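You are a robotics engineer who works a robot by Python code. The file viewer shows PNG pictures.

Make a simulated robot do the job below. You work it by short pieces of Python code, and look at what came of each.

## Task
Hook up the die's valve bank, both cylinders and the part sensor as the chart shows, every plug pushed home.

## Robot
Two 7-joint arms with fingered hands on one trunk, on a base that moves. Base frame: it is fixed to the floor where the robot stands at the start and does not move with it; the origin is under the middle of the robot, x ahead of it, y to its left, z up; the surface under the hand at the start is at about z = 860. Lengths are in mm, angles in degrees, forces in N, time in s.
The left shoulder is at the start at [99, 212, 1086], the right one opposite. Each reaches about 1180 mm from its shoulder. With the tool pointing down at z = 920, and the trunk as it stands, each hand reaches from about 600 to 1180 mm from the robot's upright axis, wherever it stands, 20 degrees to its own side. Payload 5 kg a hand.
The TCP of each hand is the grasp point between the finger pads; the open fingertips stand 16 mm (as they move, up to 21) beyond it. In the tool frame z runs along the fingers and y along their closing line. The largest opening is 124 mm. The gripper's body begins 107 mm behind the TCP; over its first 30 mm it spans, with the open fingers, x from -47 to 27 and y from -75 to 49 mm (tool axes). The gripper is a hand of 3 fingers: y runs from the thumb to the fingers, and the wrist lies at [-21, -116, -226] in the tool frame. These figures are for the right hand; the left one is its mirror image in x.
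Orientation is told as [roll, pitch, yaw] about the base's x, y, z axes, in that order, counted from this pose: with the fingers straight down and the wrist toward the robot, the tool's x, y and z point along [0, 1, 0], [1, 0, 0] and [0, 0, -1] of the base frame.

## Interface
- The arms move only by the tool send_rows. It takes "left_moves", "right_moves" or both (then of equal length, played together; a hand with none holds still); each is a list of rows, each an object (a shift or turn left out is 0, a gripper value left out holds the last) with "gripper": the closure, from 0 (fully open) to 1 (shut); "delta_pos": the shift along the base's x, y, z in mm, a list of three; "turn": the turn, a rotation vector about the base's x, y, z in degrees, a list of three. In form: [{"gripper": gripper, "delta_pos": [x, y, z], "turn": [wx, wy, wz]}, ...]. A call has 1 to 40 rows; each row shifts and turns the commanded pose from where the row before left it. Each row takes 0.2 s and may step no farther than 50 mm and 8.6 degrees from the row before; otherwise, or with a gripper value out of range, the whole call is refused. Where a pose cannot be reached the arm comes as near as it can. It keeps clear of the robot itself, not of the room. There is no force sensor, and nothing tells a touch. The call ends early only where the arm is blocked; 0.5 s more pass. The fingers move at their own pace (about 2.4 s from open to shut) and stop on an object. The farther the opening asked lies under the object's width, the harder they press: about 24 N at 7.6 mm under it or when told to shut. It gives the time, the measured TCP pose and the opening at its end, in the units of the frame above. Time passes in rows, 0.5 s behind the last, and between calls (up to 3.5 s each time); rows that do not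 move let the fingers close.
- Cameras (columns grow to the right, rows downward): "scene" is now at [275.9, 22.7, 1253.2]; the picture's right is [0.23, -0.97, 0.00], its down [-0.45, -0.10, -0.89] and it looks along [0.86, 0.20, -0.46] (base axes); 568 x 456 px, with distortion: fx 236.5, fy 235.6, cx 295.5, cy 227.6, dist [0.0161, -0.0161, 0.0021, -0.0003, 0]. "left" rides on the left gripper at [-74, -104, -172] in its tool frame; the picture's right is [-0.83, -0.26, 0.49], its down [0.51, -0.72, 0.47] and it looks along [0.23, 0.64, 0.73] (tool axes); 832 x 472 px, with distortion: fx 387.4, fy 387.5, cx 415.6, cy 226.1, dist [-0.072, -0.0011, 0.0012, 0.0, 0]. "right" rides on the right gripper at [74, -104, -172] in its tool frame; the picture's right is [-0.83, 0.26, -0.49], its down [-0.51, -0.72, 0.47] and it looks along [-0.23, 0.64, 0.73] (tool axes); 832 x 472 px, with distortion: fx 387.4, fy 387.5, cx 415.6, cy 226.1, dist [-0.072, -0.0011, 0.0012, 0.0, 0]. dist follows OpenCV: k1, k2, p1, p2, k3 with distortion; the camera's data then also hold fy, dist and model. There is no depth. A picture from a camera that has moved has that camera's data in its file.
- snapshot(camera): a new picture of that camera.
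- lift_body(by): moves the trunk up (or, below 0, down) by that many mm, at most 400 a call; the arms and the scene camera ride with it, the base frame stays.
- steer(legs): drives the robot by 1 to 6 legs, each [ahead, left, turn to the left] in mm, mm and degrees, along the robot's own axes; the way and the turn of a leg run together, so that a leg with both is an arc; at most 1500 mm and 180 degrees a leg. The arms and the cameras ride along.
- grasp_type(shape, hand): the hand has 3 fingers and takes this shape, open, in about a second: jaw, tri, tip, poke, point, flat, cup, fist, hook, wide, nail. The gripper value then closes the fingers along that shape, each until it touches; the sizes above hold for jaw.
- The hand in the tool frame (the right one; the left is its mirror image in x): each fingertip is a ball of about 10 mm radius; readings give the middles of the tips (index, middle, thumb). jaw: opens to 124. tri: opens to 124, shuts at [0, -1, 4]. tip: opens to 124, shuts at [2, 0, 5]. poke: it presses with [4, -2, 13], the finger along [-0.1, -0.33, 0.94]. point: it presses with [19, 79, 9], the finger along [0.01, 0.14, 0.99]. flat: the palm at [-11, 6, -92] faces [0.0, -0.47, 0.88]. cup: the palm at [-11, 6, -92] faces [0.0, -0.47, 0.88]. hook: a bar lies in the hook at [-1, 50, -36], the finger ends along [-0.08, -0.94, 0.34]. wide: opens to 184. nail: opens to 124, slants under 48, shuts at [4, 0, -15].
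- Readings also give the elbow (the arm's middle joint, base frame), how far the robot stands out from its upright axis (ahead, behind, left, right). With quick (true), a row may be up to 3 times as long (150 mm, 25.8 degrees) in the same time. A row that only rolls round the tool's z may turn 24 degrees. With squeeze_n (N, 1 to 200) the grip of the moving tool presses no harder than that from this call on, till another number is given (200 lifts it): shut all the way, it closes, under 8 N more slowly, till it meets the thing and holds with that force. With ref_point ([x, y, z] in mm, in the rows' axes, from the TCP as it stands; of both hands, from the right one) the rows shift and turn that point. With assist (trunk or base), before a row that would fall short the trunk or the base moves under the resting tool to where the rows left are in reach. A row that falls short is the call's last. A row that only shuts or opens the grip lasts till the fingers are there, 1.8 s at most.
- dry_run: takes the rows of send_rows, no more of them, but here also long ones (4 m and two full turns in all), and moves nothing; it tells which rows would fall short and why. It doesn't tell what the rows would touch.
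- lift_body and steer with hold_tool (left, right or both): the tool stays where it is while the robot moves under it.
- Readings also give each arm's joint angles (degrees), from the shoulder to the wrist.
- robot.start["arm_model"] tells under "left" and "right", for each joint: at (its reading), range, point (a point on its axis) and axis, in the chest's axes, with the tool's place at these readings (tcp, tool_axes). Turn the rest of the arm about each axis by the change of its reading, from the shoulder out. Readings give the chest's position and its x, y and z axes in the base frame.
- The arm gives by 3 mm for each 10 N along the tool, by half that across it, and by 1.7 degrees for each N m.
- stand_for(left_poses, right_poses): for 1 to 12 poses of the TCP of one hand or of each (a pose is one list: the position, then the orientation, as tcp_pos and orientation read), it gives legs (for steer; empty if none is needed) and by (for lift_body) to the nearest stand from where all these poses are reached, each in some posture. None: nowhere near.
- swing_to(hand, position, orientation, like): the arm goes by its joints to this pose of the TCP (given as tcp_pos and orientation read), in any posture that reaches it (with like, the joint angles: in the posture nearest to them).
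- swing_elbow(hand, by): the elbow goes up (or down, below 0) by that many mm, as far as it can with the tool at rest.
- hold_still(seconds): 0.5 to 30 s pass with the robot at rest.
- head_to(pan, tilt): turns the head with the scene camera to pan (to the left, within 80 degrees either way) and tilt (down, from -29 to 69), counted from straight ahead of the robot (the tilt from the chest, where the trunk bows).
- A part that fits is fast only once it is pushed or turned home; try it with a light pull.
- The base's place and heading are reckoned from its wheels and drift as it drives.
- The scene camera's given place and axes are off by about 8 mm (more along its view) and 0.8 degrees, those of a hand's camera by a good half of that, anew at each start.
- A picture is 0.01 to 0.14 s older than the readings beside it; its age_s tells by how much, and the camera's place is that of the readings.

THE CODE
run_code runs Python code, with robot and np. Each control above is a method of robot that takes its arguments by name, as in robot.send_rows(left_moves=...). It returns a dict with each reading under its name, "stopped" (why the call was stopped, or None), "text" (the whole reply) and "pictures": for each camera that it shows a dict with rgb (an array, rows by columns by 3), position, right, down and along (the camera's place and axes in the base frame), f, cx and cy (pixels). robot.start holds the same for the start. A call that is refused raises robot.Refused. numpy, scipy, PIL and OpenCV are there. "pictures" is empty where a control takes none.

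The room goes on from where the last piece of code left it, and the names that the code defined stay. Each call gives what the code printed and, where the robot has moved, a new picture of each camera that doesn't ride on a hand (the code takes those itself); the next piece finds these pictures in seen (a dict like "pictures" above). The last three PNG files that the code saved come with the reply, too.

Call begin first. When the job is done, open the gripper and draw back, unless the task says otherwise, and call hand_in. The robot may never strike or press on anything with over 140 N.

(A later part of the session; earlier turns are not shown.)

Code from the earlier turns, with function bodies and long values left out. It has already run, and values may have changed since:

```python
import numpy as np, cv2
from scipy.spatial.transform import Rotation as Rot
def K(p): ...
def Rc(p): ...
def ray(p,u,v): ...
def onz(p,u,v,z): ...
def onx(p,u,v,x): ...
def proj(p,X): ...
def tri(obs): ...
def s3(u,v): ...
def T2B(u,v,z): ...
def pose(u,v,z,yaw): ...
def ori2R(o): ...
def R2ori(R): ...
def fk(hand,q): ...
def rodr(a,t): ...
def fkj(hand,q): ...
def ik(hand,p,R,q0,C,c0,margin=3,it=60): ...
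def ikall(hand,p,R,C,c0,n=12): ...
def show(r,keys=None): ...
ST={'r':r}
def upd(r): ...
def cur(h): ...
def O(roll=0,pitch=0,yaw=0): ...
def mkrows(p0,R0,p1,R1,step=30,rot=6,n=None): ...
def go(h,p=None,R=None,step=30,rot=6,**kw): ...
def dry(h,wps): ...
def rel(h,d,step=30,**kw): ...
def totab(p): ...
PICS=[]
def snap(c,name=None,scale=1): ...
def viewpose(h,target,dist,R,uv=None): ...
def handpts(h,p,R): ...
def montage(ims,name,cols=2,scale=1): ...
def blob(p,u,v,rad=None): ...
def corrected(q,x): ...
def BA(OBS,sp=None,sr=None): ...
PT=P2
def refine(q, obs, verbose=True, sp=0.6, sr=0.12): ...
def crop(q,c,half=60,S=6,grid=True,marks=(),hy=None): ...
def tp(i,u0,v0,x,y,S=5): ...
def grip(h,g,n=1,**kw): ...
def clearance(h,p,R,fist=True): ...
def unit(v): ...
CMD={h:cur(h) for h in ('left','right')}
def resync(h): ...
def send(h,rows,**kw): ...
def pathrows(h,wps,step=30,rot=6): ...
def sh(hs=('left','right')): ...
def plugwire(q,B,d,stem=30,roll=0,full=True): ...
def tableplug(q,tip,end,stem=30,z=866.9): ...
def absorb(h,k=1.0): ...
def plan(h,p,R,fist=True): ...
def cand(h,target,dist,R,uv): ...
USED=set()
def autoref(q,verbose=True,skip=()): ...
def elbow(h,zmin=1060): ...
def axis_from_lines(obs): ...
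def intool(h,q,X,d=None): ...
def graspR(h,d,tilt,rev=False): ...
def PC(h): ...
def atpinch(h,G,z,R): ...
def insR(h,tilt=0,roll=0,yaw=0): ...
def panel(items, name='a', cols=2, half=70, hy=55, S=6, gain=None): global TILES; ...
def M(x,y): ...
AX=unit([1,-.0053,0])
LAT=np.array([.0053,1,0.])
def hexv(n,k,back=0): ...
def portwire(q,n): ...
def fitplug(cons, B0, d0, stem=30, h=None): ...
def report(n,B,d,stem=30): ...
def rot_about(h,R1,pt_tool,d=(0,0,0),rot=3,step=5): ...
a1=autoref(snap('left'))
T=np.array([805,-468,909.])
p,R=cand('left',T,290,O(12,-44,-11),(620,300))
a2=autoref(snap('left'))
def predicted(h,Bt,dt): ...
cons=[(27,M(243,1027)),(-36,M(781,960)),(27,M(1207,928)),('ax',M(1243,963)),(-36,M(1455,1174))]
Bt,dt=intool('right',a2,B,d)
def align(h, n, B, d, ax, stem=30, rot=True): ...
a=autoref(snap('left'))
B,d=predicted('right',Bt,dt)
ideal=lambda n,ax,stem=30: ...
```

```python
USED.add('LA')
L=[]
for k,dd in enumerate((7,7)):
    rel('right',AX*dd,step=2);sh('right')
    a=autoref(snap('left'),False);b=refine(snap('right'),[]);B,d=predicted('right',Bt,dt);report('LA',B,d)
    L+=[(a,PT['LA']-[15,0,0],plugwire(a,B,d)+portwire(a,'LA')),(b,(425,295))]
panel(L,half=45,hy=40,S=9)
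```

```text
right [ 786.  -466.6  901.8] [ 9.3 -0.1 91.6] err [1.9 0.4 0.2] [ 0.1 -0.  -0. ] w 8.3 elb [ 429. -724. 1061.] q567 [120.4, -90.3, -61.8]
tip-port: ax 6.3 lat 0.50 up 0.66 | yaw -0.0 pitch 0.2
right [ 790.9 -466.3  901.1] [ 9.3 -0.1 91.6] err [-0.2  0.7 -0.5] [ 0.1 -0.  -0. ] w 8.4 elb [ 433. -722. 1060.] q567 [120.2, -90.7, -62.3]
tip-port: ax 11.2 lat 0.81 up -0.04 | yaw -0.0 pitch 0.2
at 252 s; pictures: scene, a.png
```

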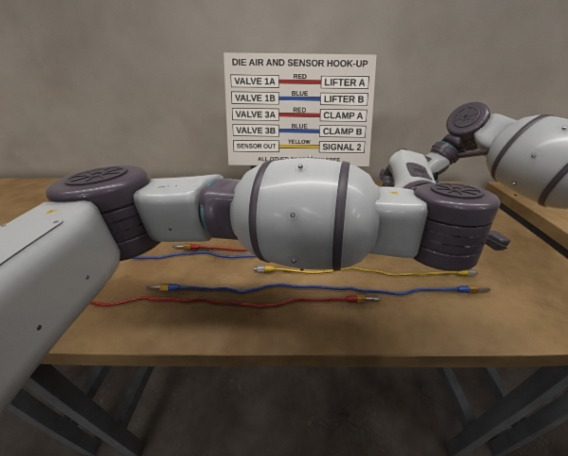

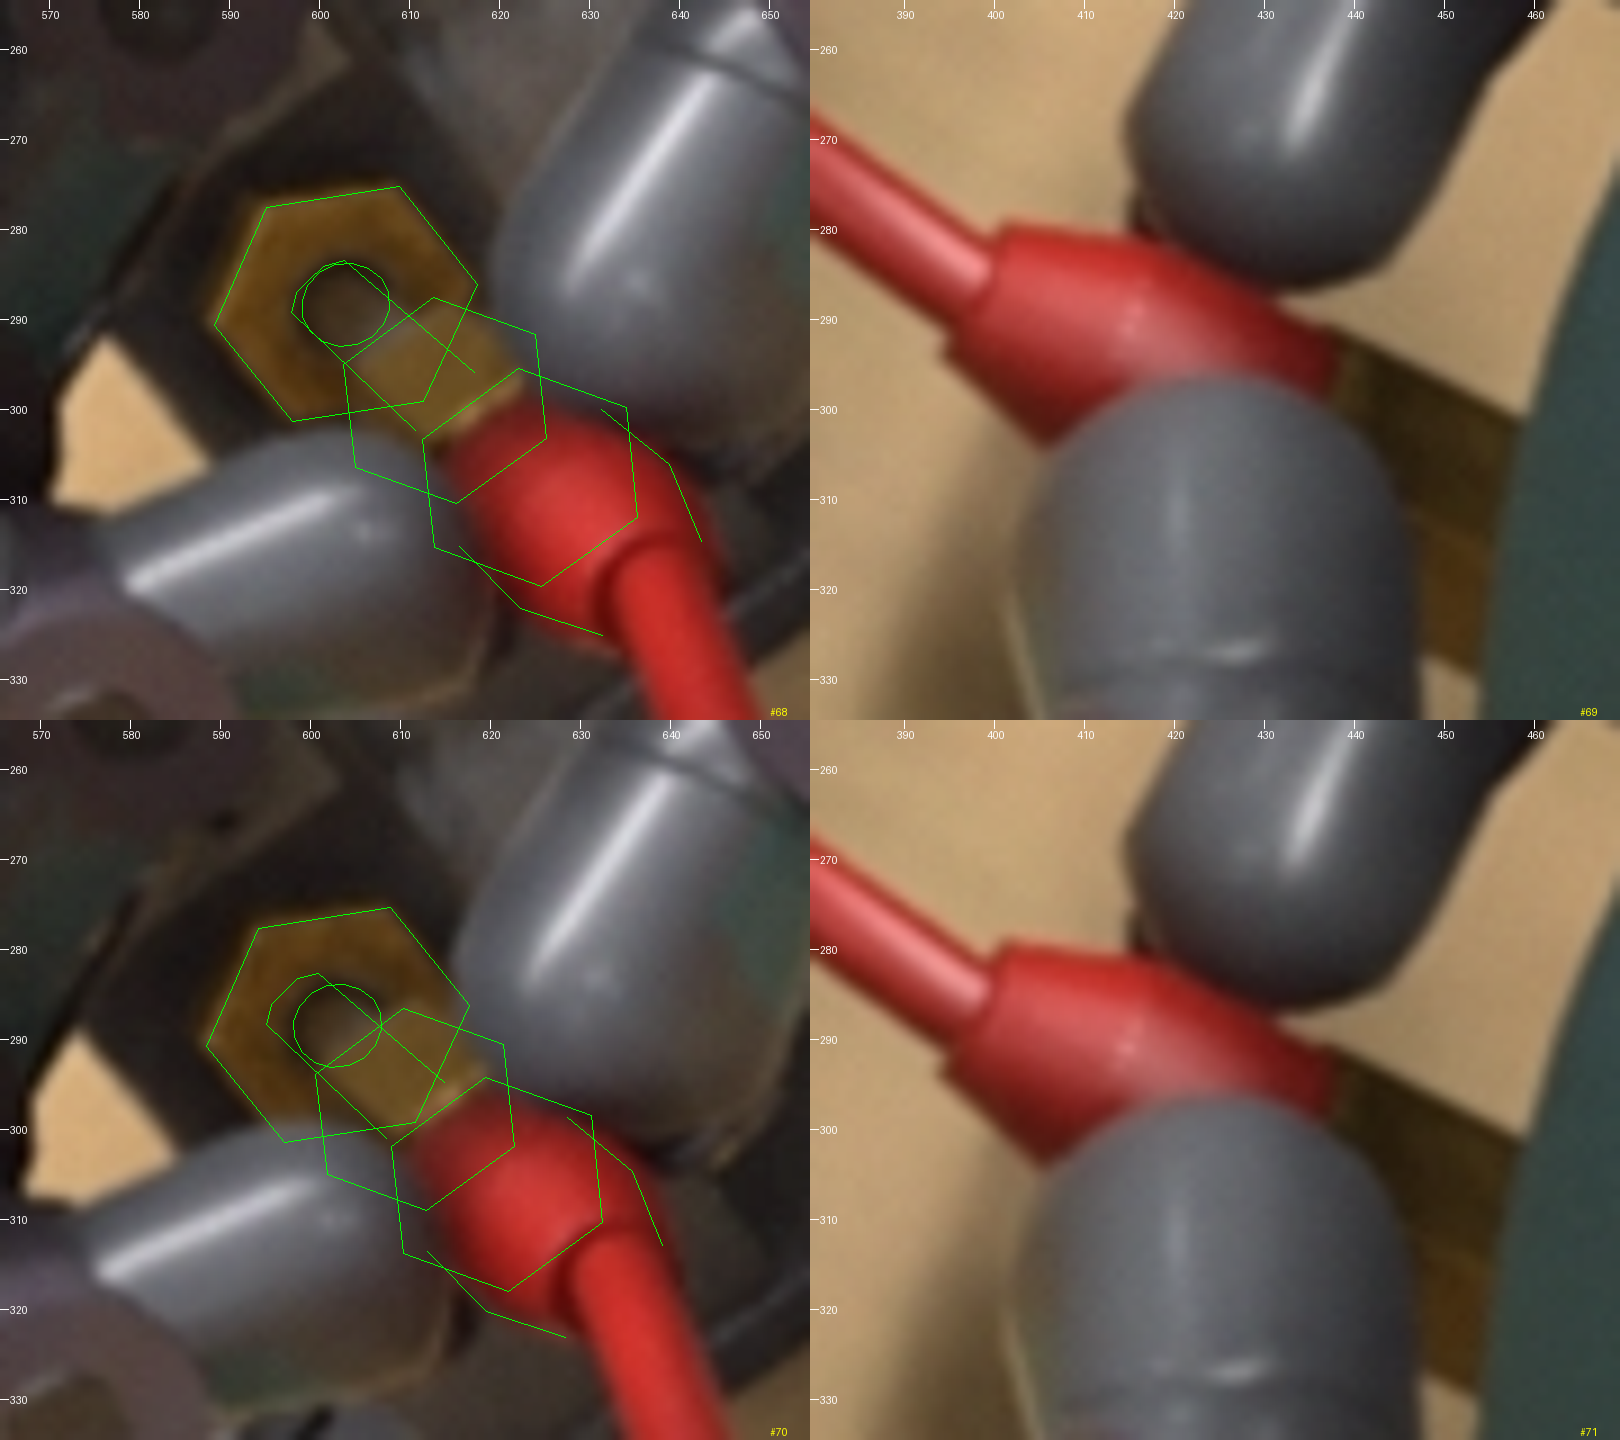

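```python
rel('right',AX*4.5,step=1.5);sh('right')
a0=autoref(snap('left'),False)
p,R=cand('left',T,345,O(-8,-42,-60),(620,330))
go('left',[790,-310,1030],O(0,-42,-40));go('left',p,R);elbow('left');sh()
a=autoref(snap('left'));b=refine(snap('right'),[]);B,d=predicted('right',Bt,dt);report('LA',B,d)
panel([(a0,PT['LA']-[15,0,0],portwire(a0,'LA')),(a,PT['LA']-[20,0,0],plugwire(a,B,d)+portwire(a,'LA')),(b,(425,295))])
```

```text
right [ 795.5 -467.   903.9] [ 9.3 -0.1 91.5] err [-0.1  0.1  2.3] [ 0.1 -0.  -0.1] w 7.2 elb [ 440. -718. 1064.] q567 [120.0, -91.0, -62.5]
[ -8. -42. -60.] tcp [ 861.6 -333.  1026. ] az/el [-73.3  31.8] clr [153.   43.  100.3] ik 0 [ 515.  217. 1243.]
left [ 858.5 -333.3 1025.2] [ -8.1 -41.9 -60.1] err [-3.1 -0.3 -0.8] [ 0.   0.1 -0.2] w 0.1 elb [ 512.  216. 1243.] q567 [57.6, 15.2, 58.4]
right [ 797.  -466.   904.1] [ 9.3 -0.1 91.6] err [1.3 1.1 2.5] [ 0.1 -0.  -0. ] w 7.2 elb [ 440. -720. 1052.] q567 [120.3, -91.5, -61.9]
pic 73 n 1 corr [0.68, -0.08, -0.19, -0.0, 0.12, -0.06] maxres 0.01
  ports ['3B']
tip-port: ax 17.2 lat 1.18 up 2.96 | yaw -0.0 pitch 0.2
at 258 s; pictures: scene, a.png
```

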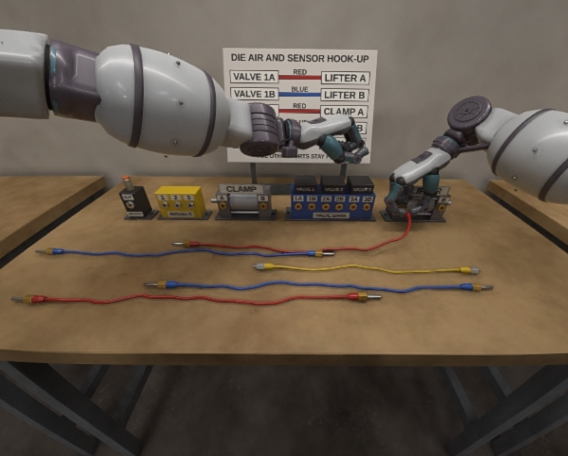

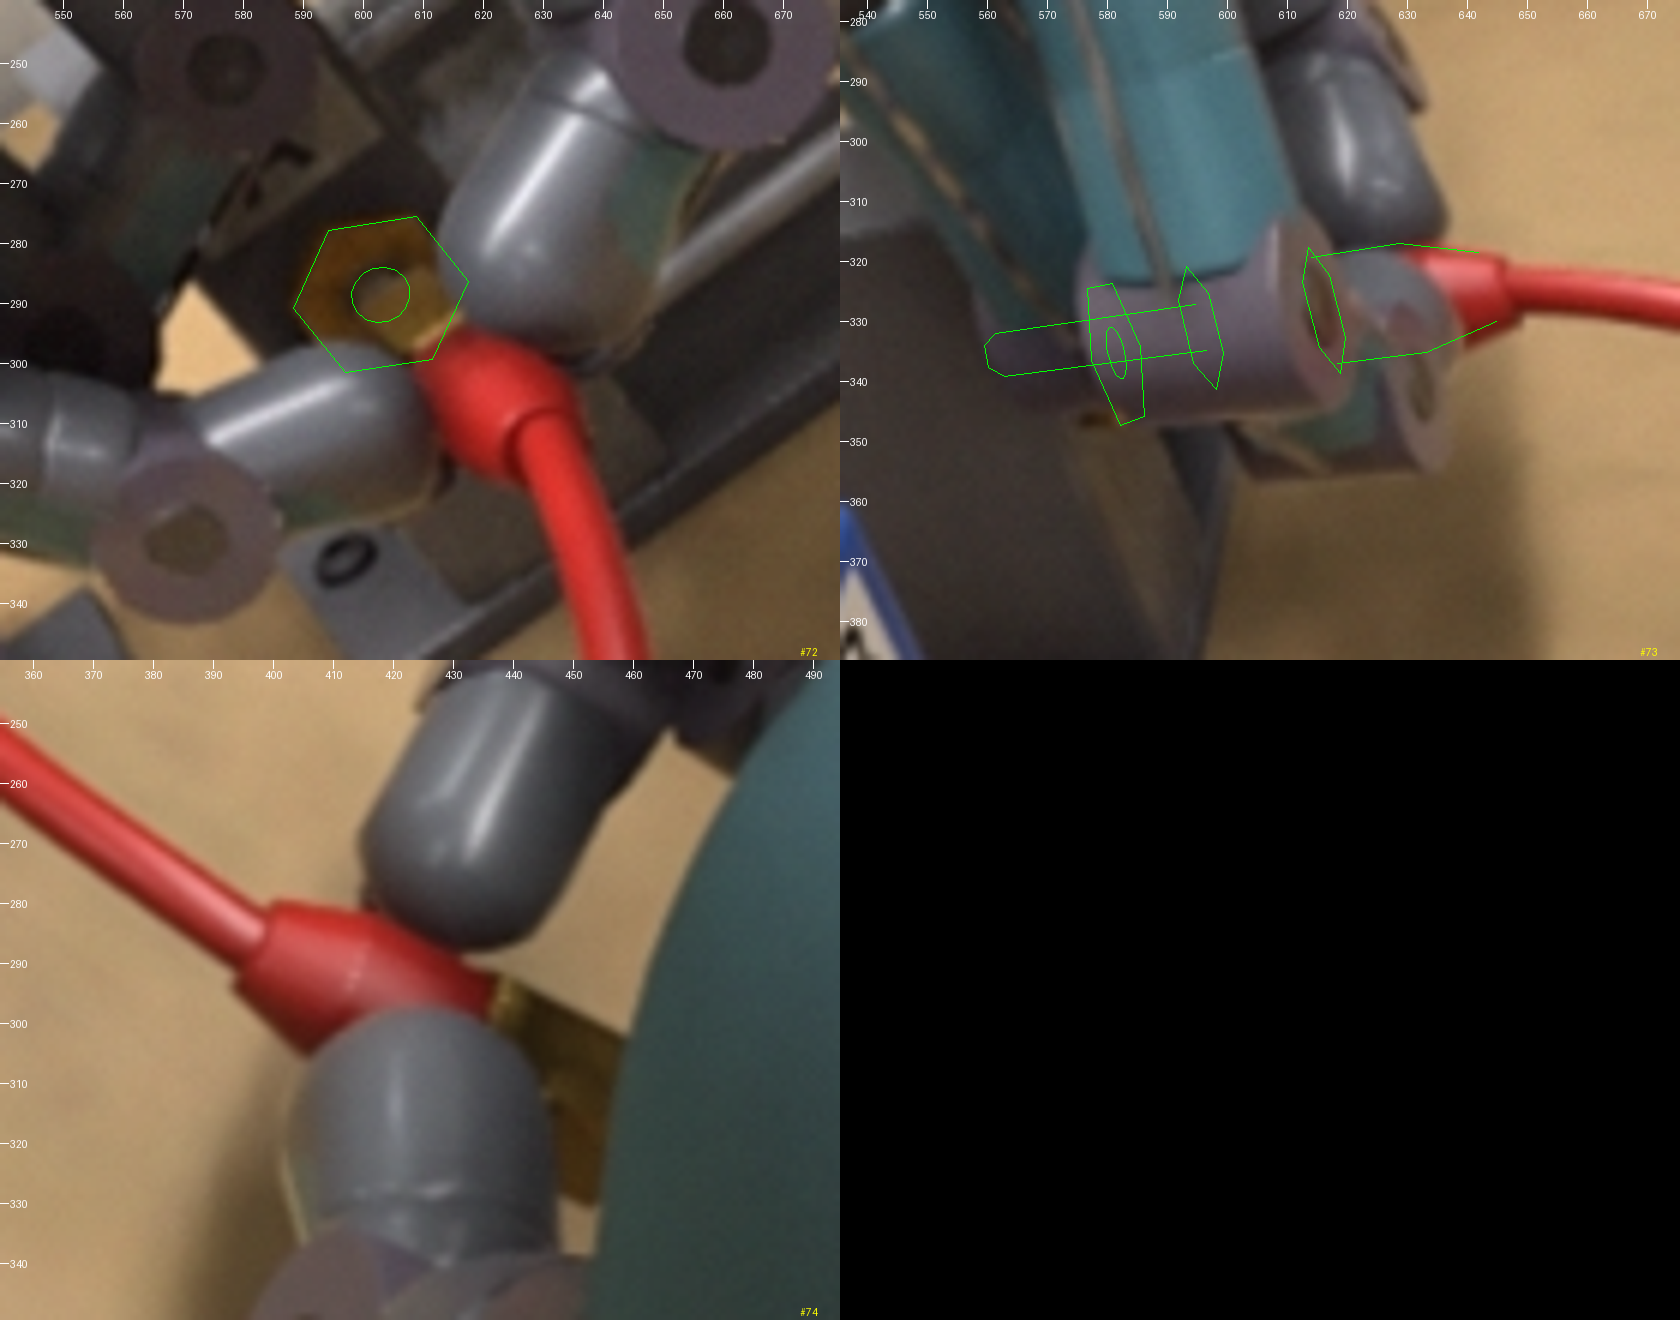

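```python
r=grip('right',.8,2);sh('right')
a0=autoref(snap('left'),False)
rel('right',[-3,0,-2],step=2)
rot_about('right',insR('right',22),PC('right'));sh('right');print(ST['r']['right_fingertips'])
a=autoref(snap('left'));b=refine(snap('right'),[])
p,R=cur('right');print('pinch centre - port',p+R@PC('right')-PT['LA'])
panel([(a0,PT['LA']-[20,0,0],portwire(a0,'LA')),(a,PT['LA']-[20,0,0],plugwire(a,*ideal('LA',15))+portwire(a,'LA')),(b,(425,295),plugwire(b,*ideal('LA',15)))])
```

```text
right [ 796.5 -466.2  903.1] [ 9.3 -0.1 91.6] err [0.8 0.8 1.5] [ 0.1 -0.  -0. ] w 25.0 elb [ 443. -718. 1055.] q567 [120.3, -91.6, -62.0]
right [ 802.6 -465.6  902.3] [-22.1  -0.1  90.2] err [ 1.7  1.5 -0.3] [ 0.1 -0.1  0.2] w 24.9 elb [ 353. -785. 1047.] q567 [108.3, -63.8, -68.4]
[[3.8, 22.0, -14.3], [-12.1, -3.9, -57.1], [3.0, -23.8, -15.5]]
pic 76 n 1 corr [0.83, -0.17, -0.17, 0.01, 0.15, -0.07] maxres 0.01
  ports ['3B']
pinch centre - port [-35.3   1.3   5.9]
at 263 s; pictures: scene, a.png
```

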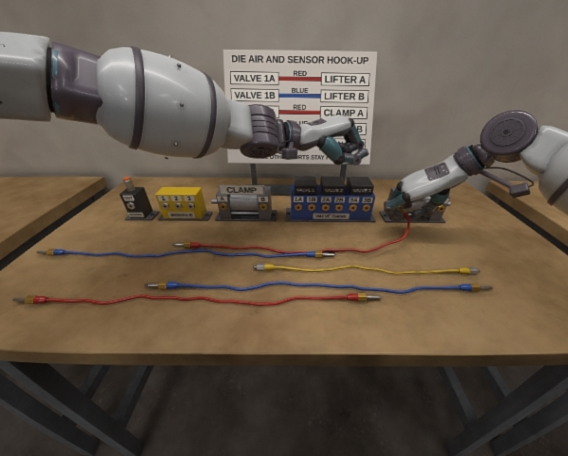

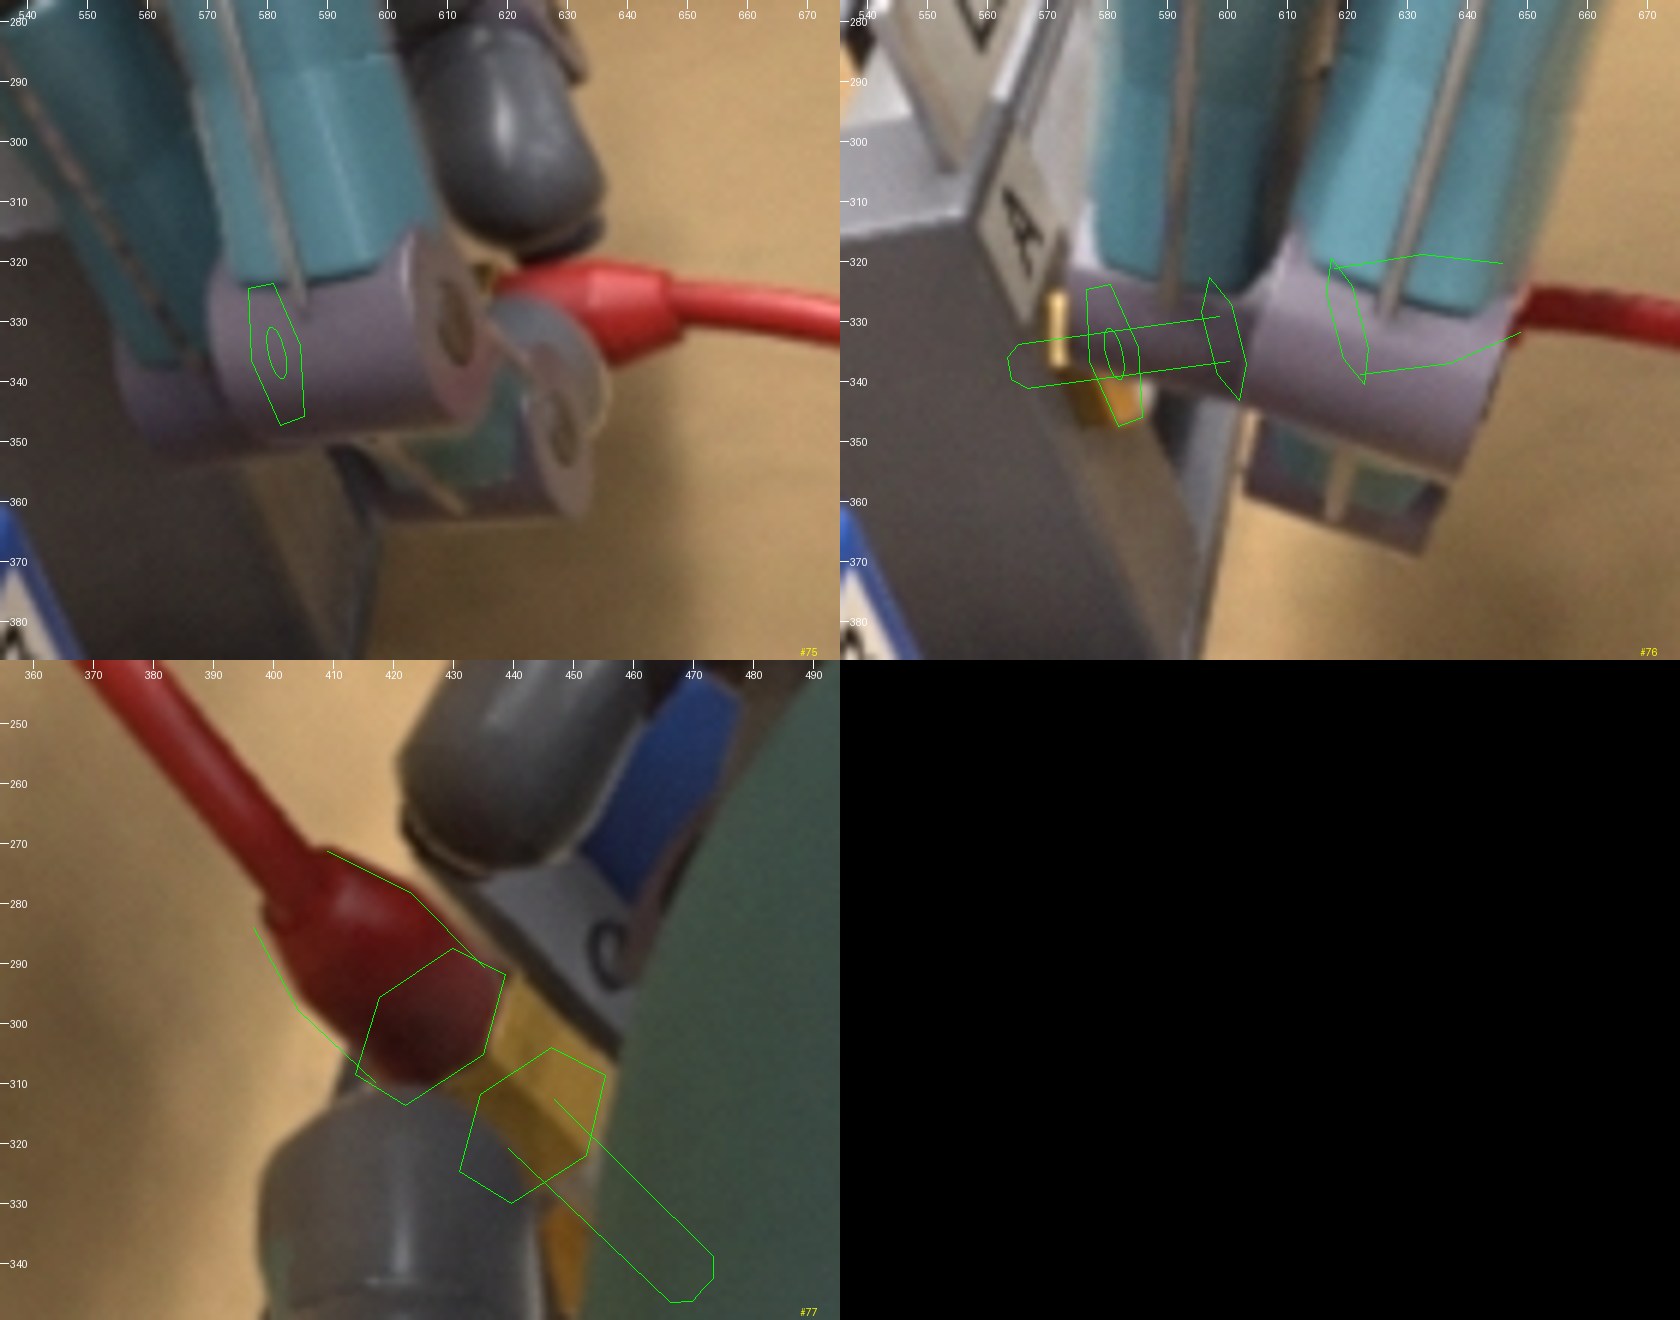

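```python
def pinch_to(h,n,ax,R=None,up=0,lat=0,step=3):
    R=CMD[h][1] if R is None else R
    p,Rm=cur(h);X=CMD[h][0]+CMD[h][1]@PC(h)
    rot_about(h,R,PC(h),d=PT[n]+AX*ax+LAT*lat+[0,0,up]-X,step=step)
def pinchpos(h,n):
    p,R=cur(h);X=p+R@PC(h)-PT[n];Xc=CMD[h][0]+CMD[h][1]@PC(h)-PT[n]
    print('pinch',np.array([X@AX,X@LAT,X[2]]),'cmd',np.array([Xc@AX,Xc@LAT,Xc[2]]),'w',ST['r'][h+'_gripper_width'])
pinch_to('right','LA',-39,insR('right',28),lat=-.5);pinchpos('right','LA')
r=grip('right',1,2,squeeze_n=8);r=grip('right',1,1,squeeze_n=200);pinchpos('right','LA');print(r['right_fingertips'])
L=[]
def look(n,h,v,ax=None):
    a=autoref(snap(v),False);b=refine(snap(h),[])
    return [(a,PT[n]-[20,0,0],portwire(a,n)+(plugwire(a,*ideal(n,ax)) if ax is not None else [])),(b,(425 if h=='right' else 406,295))]
L+=look('LA','right','left',15)
for k in range(2):
    rel('right',AX*5,step=1.5);pinchpos('right','LA');L+=look('LA','right','left',20+5*k)
panel(L,hy=45)
```

```text
pinch [-36.9  -0.3   1. ] cmd [-39.   -0.5   0. ] w 24.9
pinch [-35.5  -1.1  -1.1] cmd [-39.   -0.5   0. ] w 9.7
[[9.7, 12.3, -14.9], [-12.8, -4.1, -70.0], [2.8, -16.3, -17.2]]
pinch [-34.5  -1.2   0.3] cmd [-34.   -0.5   0. ] w 9.2
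pinch [-31.4  -0.6   0.5] cmd [-29.   -0.5   0. ] w 9.4
at 268 s; pictures: scene, a.png
```

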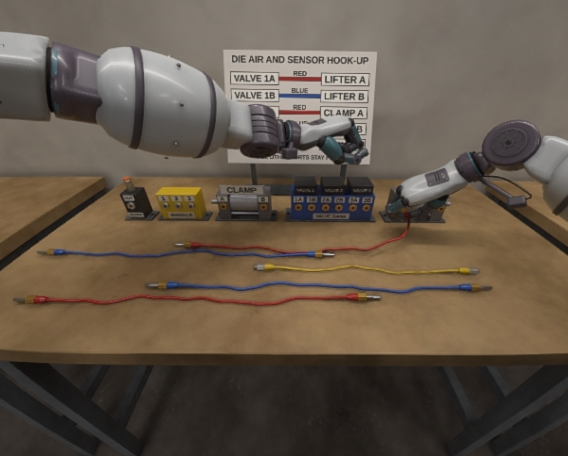

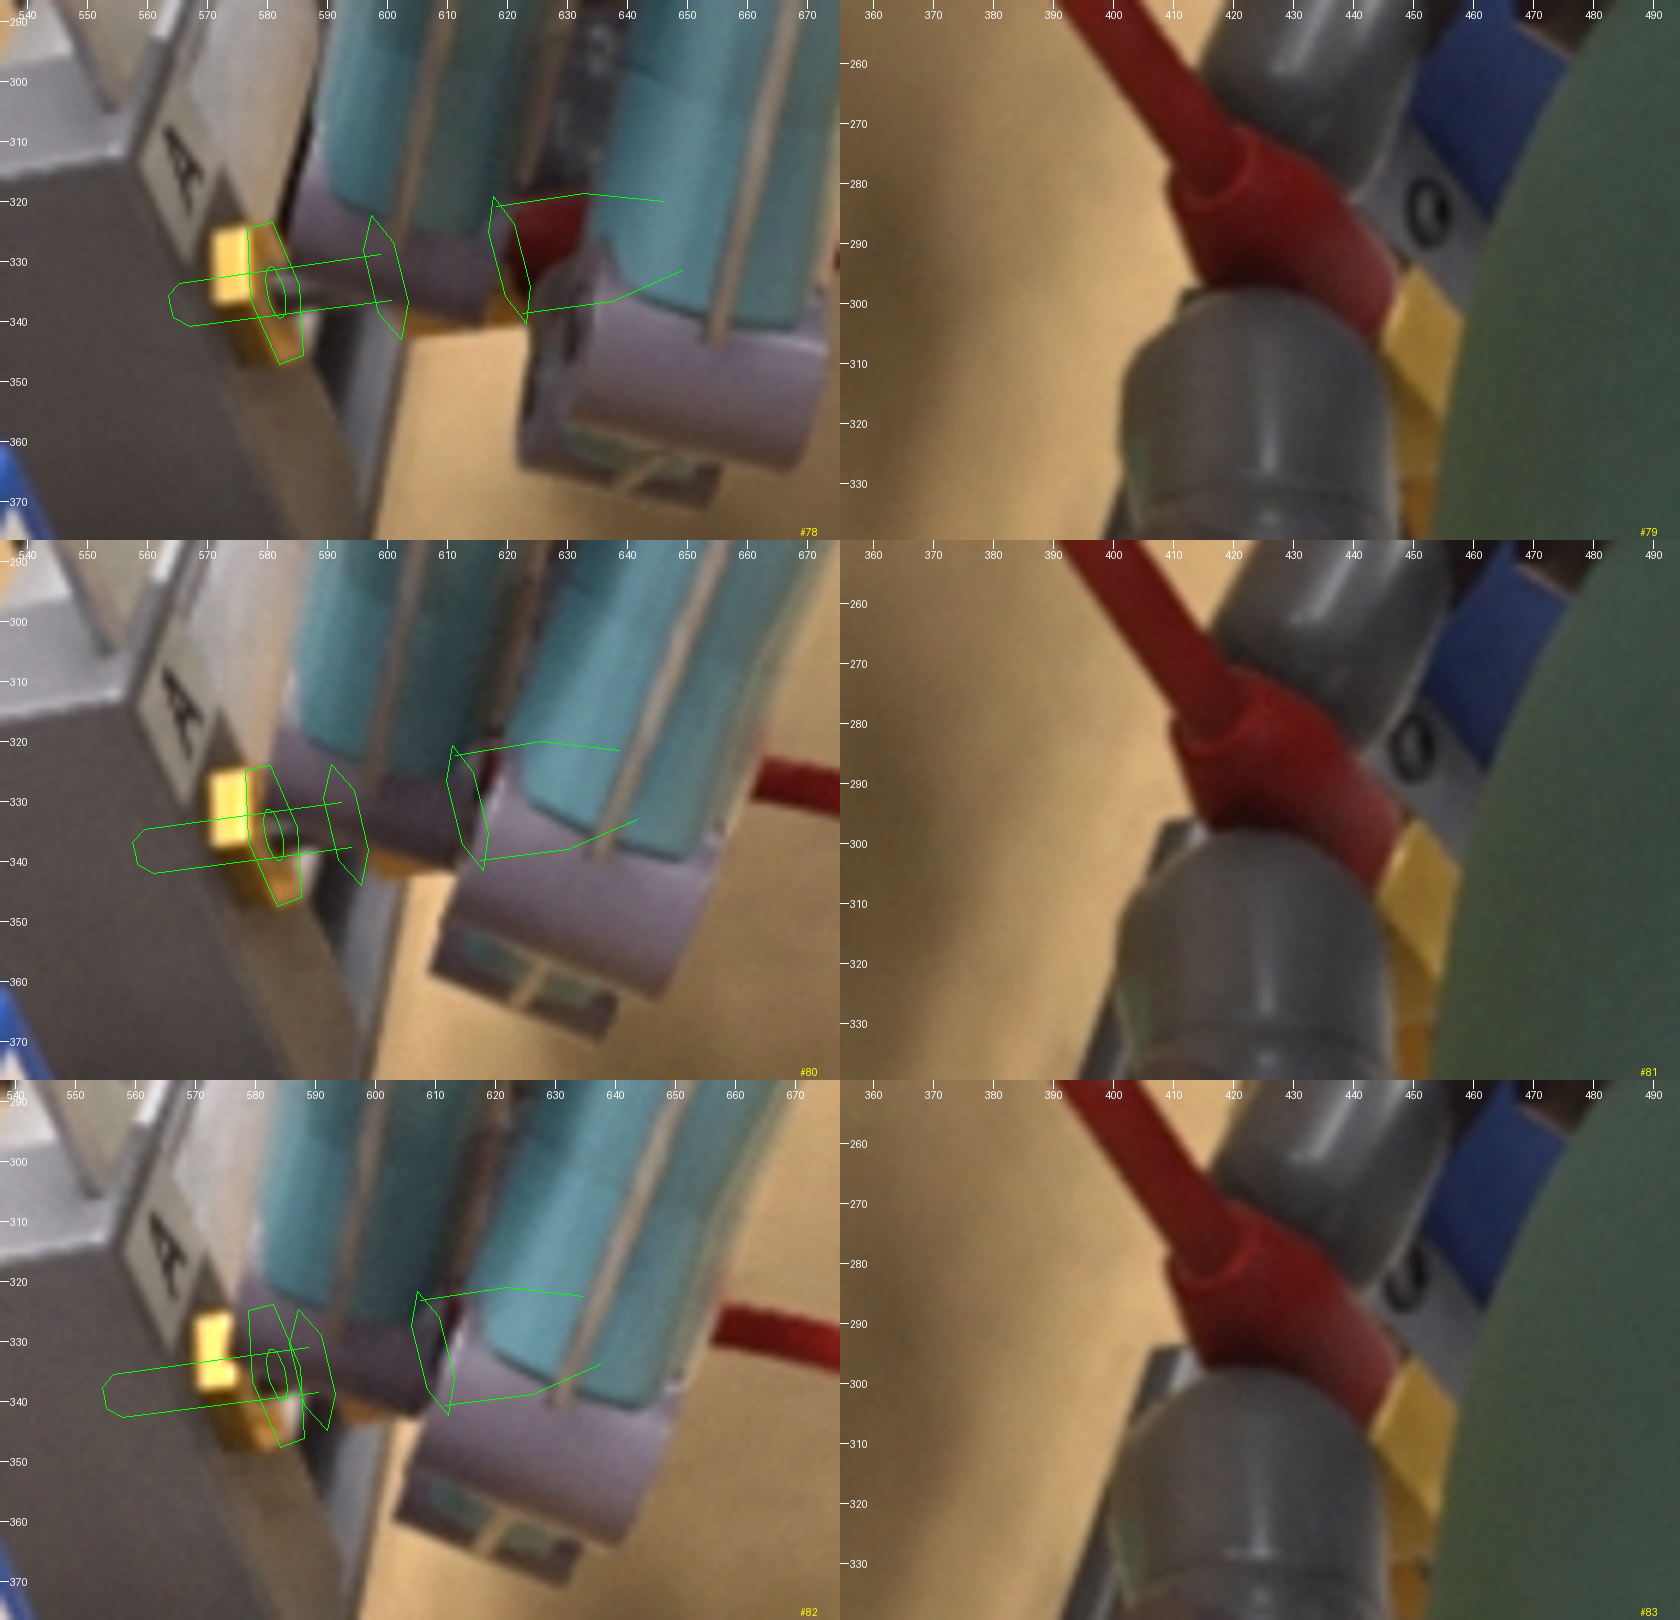

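```python
L=[]
for k in range(3):
    rel('right',AX*4,step=1.5);pinchpos('right','LA');print(ST['r']['right_fingertips']);L+=look('LA','right','left')
panel(L,hy=45)
```

```text
pinch [-26.    1.1   0.3] cmd [-25.   -0.5   0. ] w 9.4
[[7.3, 11.7, -16.5], [-11.9, -3.1, -71.1], [4.2, -17.2, -16.7]]
pinch [-21.9   0.6   0. ] cmd [-21.   -0.5   0. ] w 9.4
[[7.3, 11.7, -16.5], [-11.9, -3.1, -71.1], [4.2, -17.2, -16.7]]
pinch [-20.   -0.2   0.3] cmd [-17.   -0.5   0. ] w 9.4
[[7.3, 11.7, -16.5], [-11.9, -3.1, -71.1], [4.2, -17.2, -16.7]]
at 271 s; pictures: scene, a.png
```

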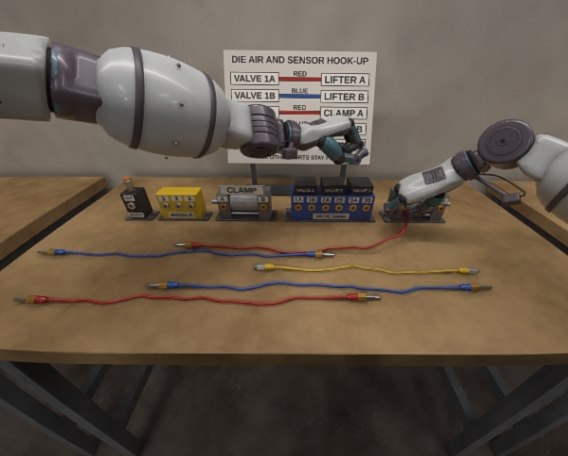

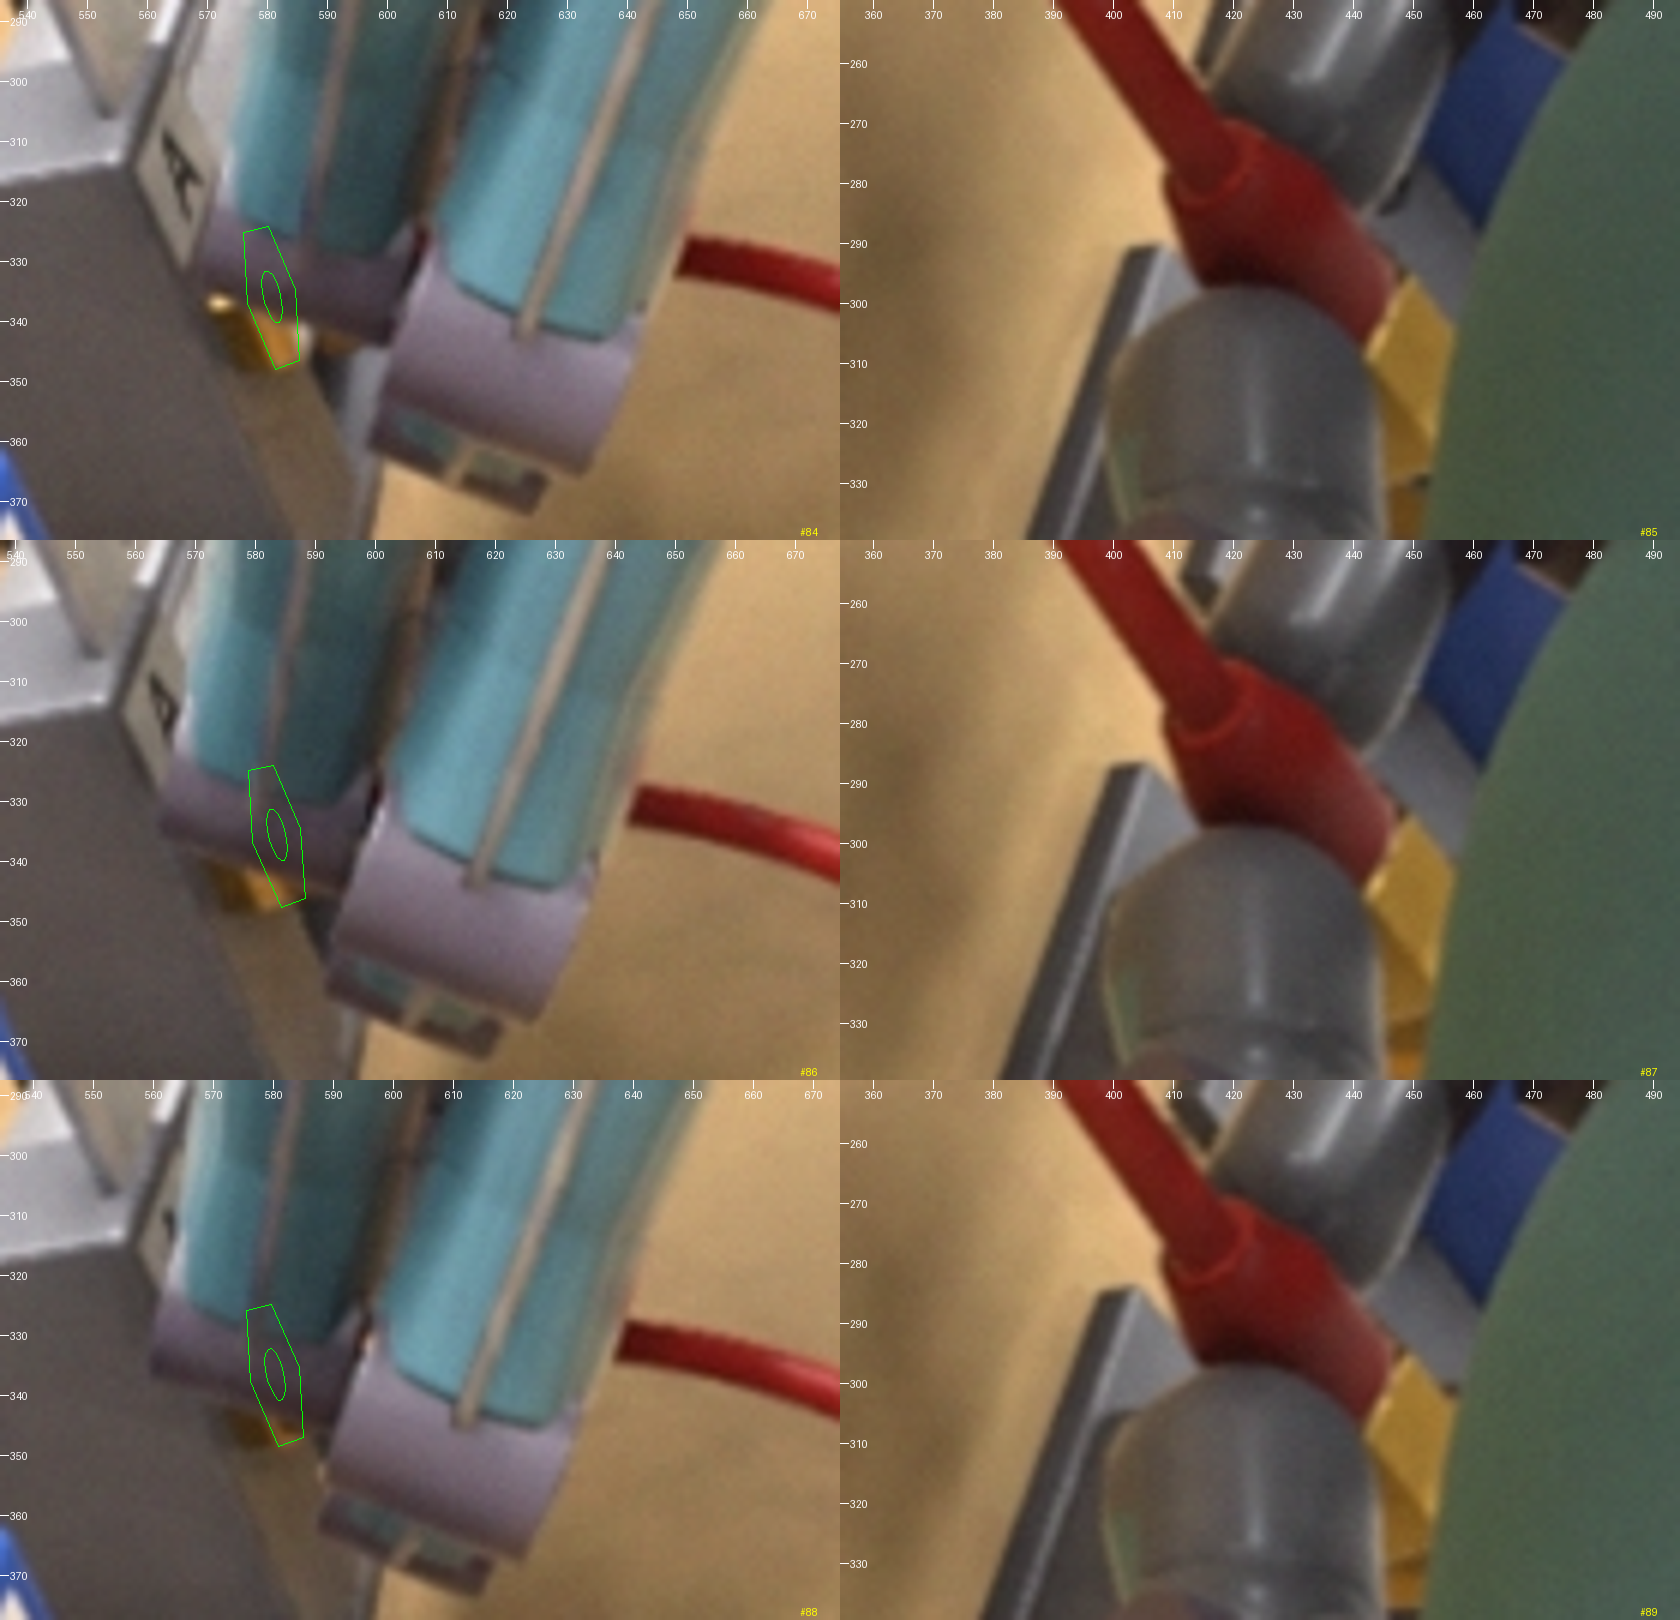

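```python
L=[]
rel('right',AX*3,step=1);pinchpos('right','LA');print(ST['r']['right_fingertips']);L+=look('LA','right','left')
rel('right',-AX*6,step=1.5);pinchpos('right','LA');L+=look('LA','right','left')
rel('right',-AX*3,step=1);pinchpos('right','LA');print(ST['r']['right_fingertips']);L+=look('LA','right','left')
panel(L,hy=45)
```

```text
pinch [-20.2  -0.5   1.3] cmd [-14.   -0.5   0. ] w 9.8
[[7.3, 11.7, -16.5], [-11.9, -3.1, -71.1], [4.2, -17.2, -16.7]]
pinch [-20.   -0.1   0.5] cmd [-20.   -0.5   0. ] w 9.1
pinch [-20.9   0.7   0.5] cmd [-23.   -0.5   0. ] w 8.9
[[6.7, 11.4, -15.1], [-11.9, -3.1, -71.1], [4.1, -16.9, -17.5]]
at 274 s; pictures: scene, a.png
```

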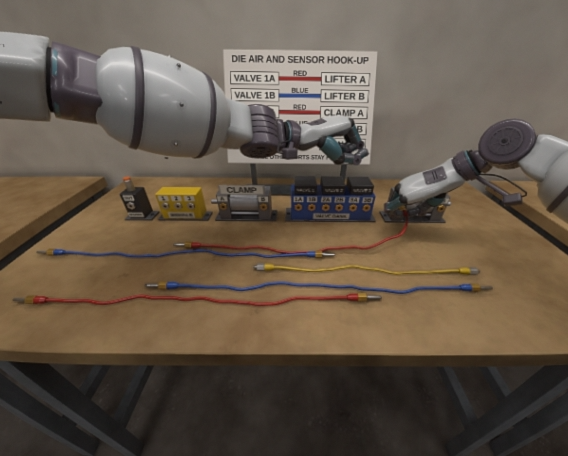

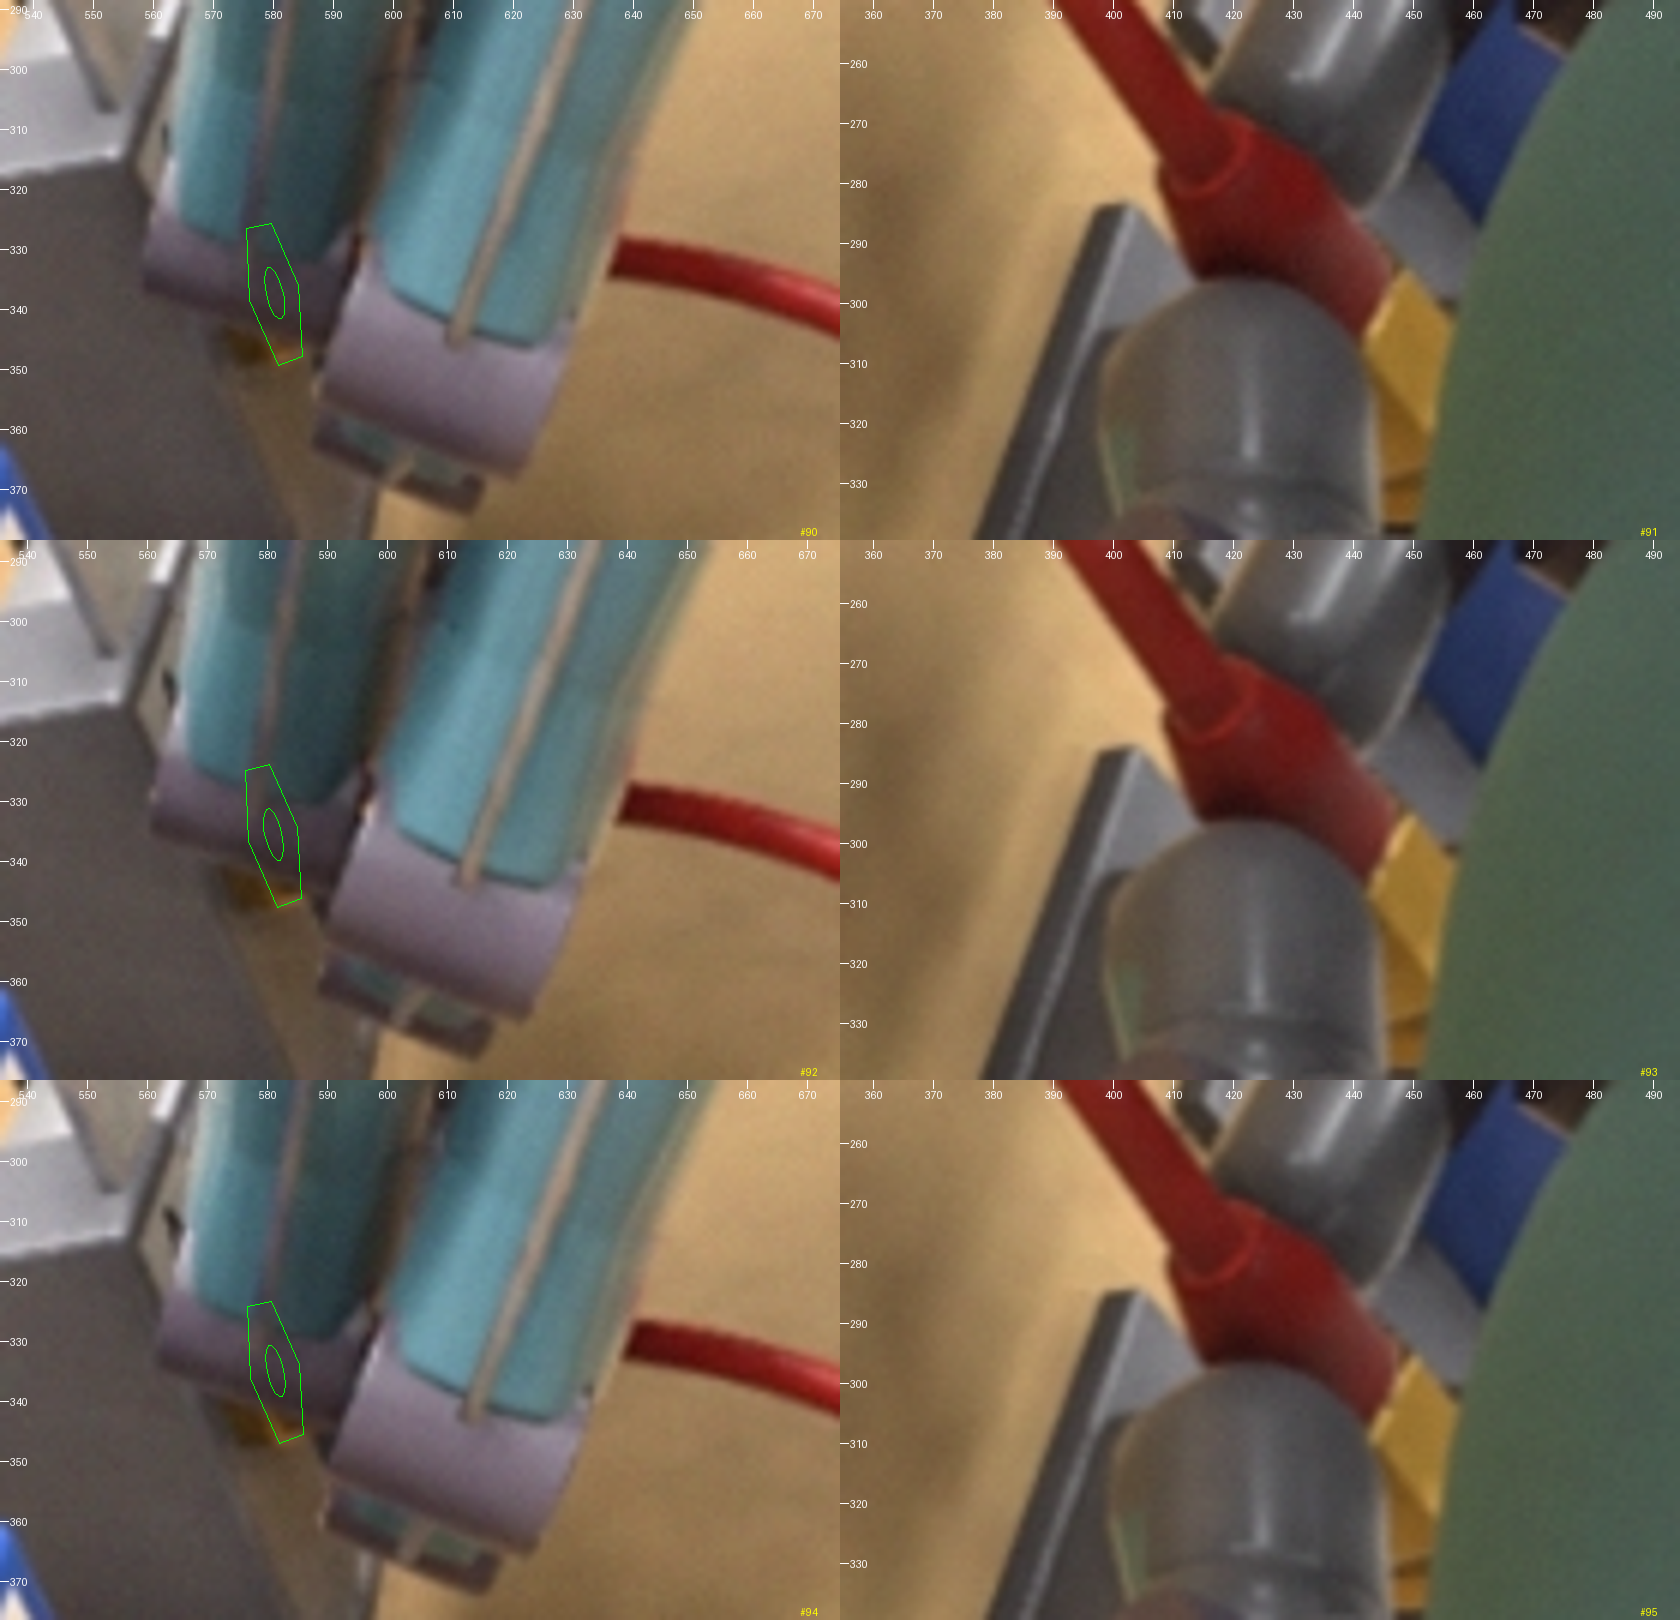

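```python
rel('right',AX*7,step=1.5);pinchpos('right','LA')
rel('right',-AX*4,step=2);pinchpos('right','LA')
grip('right',.78,2);pinchpos('right','LA')
rel('right',[-12,0,20],step=6);rel('right',[-30,-30,50],step=15)
a=autoref(snap('left'));sh()
panel([(a,PT['LA']-[20,0,0],portwire(a,'LA')+plugwire(a,*ideal('LA',30))),(a,PT['LA']-[20,0,0])],half=45,hy=35,S=9)
```

```text
pinch [-18.3   1.    0.3] cmd [-16.   -0.5   0. ] w 9.6
pinch [-18.8   1.    0.4] cmd [-20.   -0.5   0. ] w 9.5
pinch [-18.3  -0.2   0.1] cmd [-20.   -0.5   0. ] w 28.1
pic 96 n 1 corr [0.71, 0.05, -0.27, -0.03, 0.14, -0.05] maxres 0.01
  ports ['3B']
left [ 858.2 -332.9 1024.9] [ -8.2 -41.9 -60. ] err [-3.5  0.1 -1.1] [ 0.   0.2 -0.1] w 0.1 elb [ 512.  216. 1243.] q567 [57.6, 15.2, 58.2]
right [ 779.5 -496.2  967. ] [-27.9   0.   90.3] err [ 2.3  1.2 -0.5] [-0.   0.1  0.3] w 28.3 elb [ 315. -809. 1064.] q567 [108.8, -64.5, -69.2]
at 279 s; pictures: scene, a.png
```

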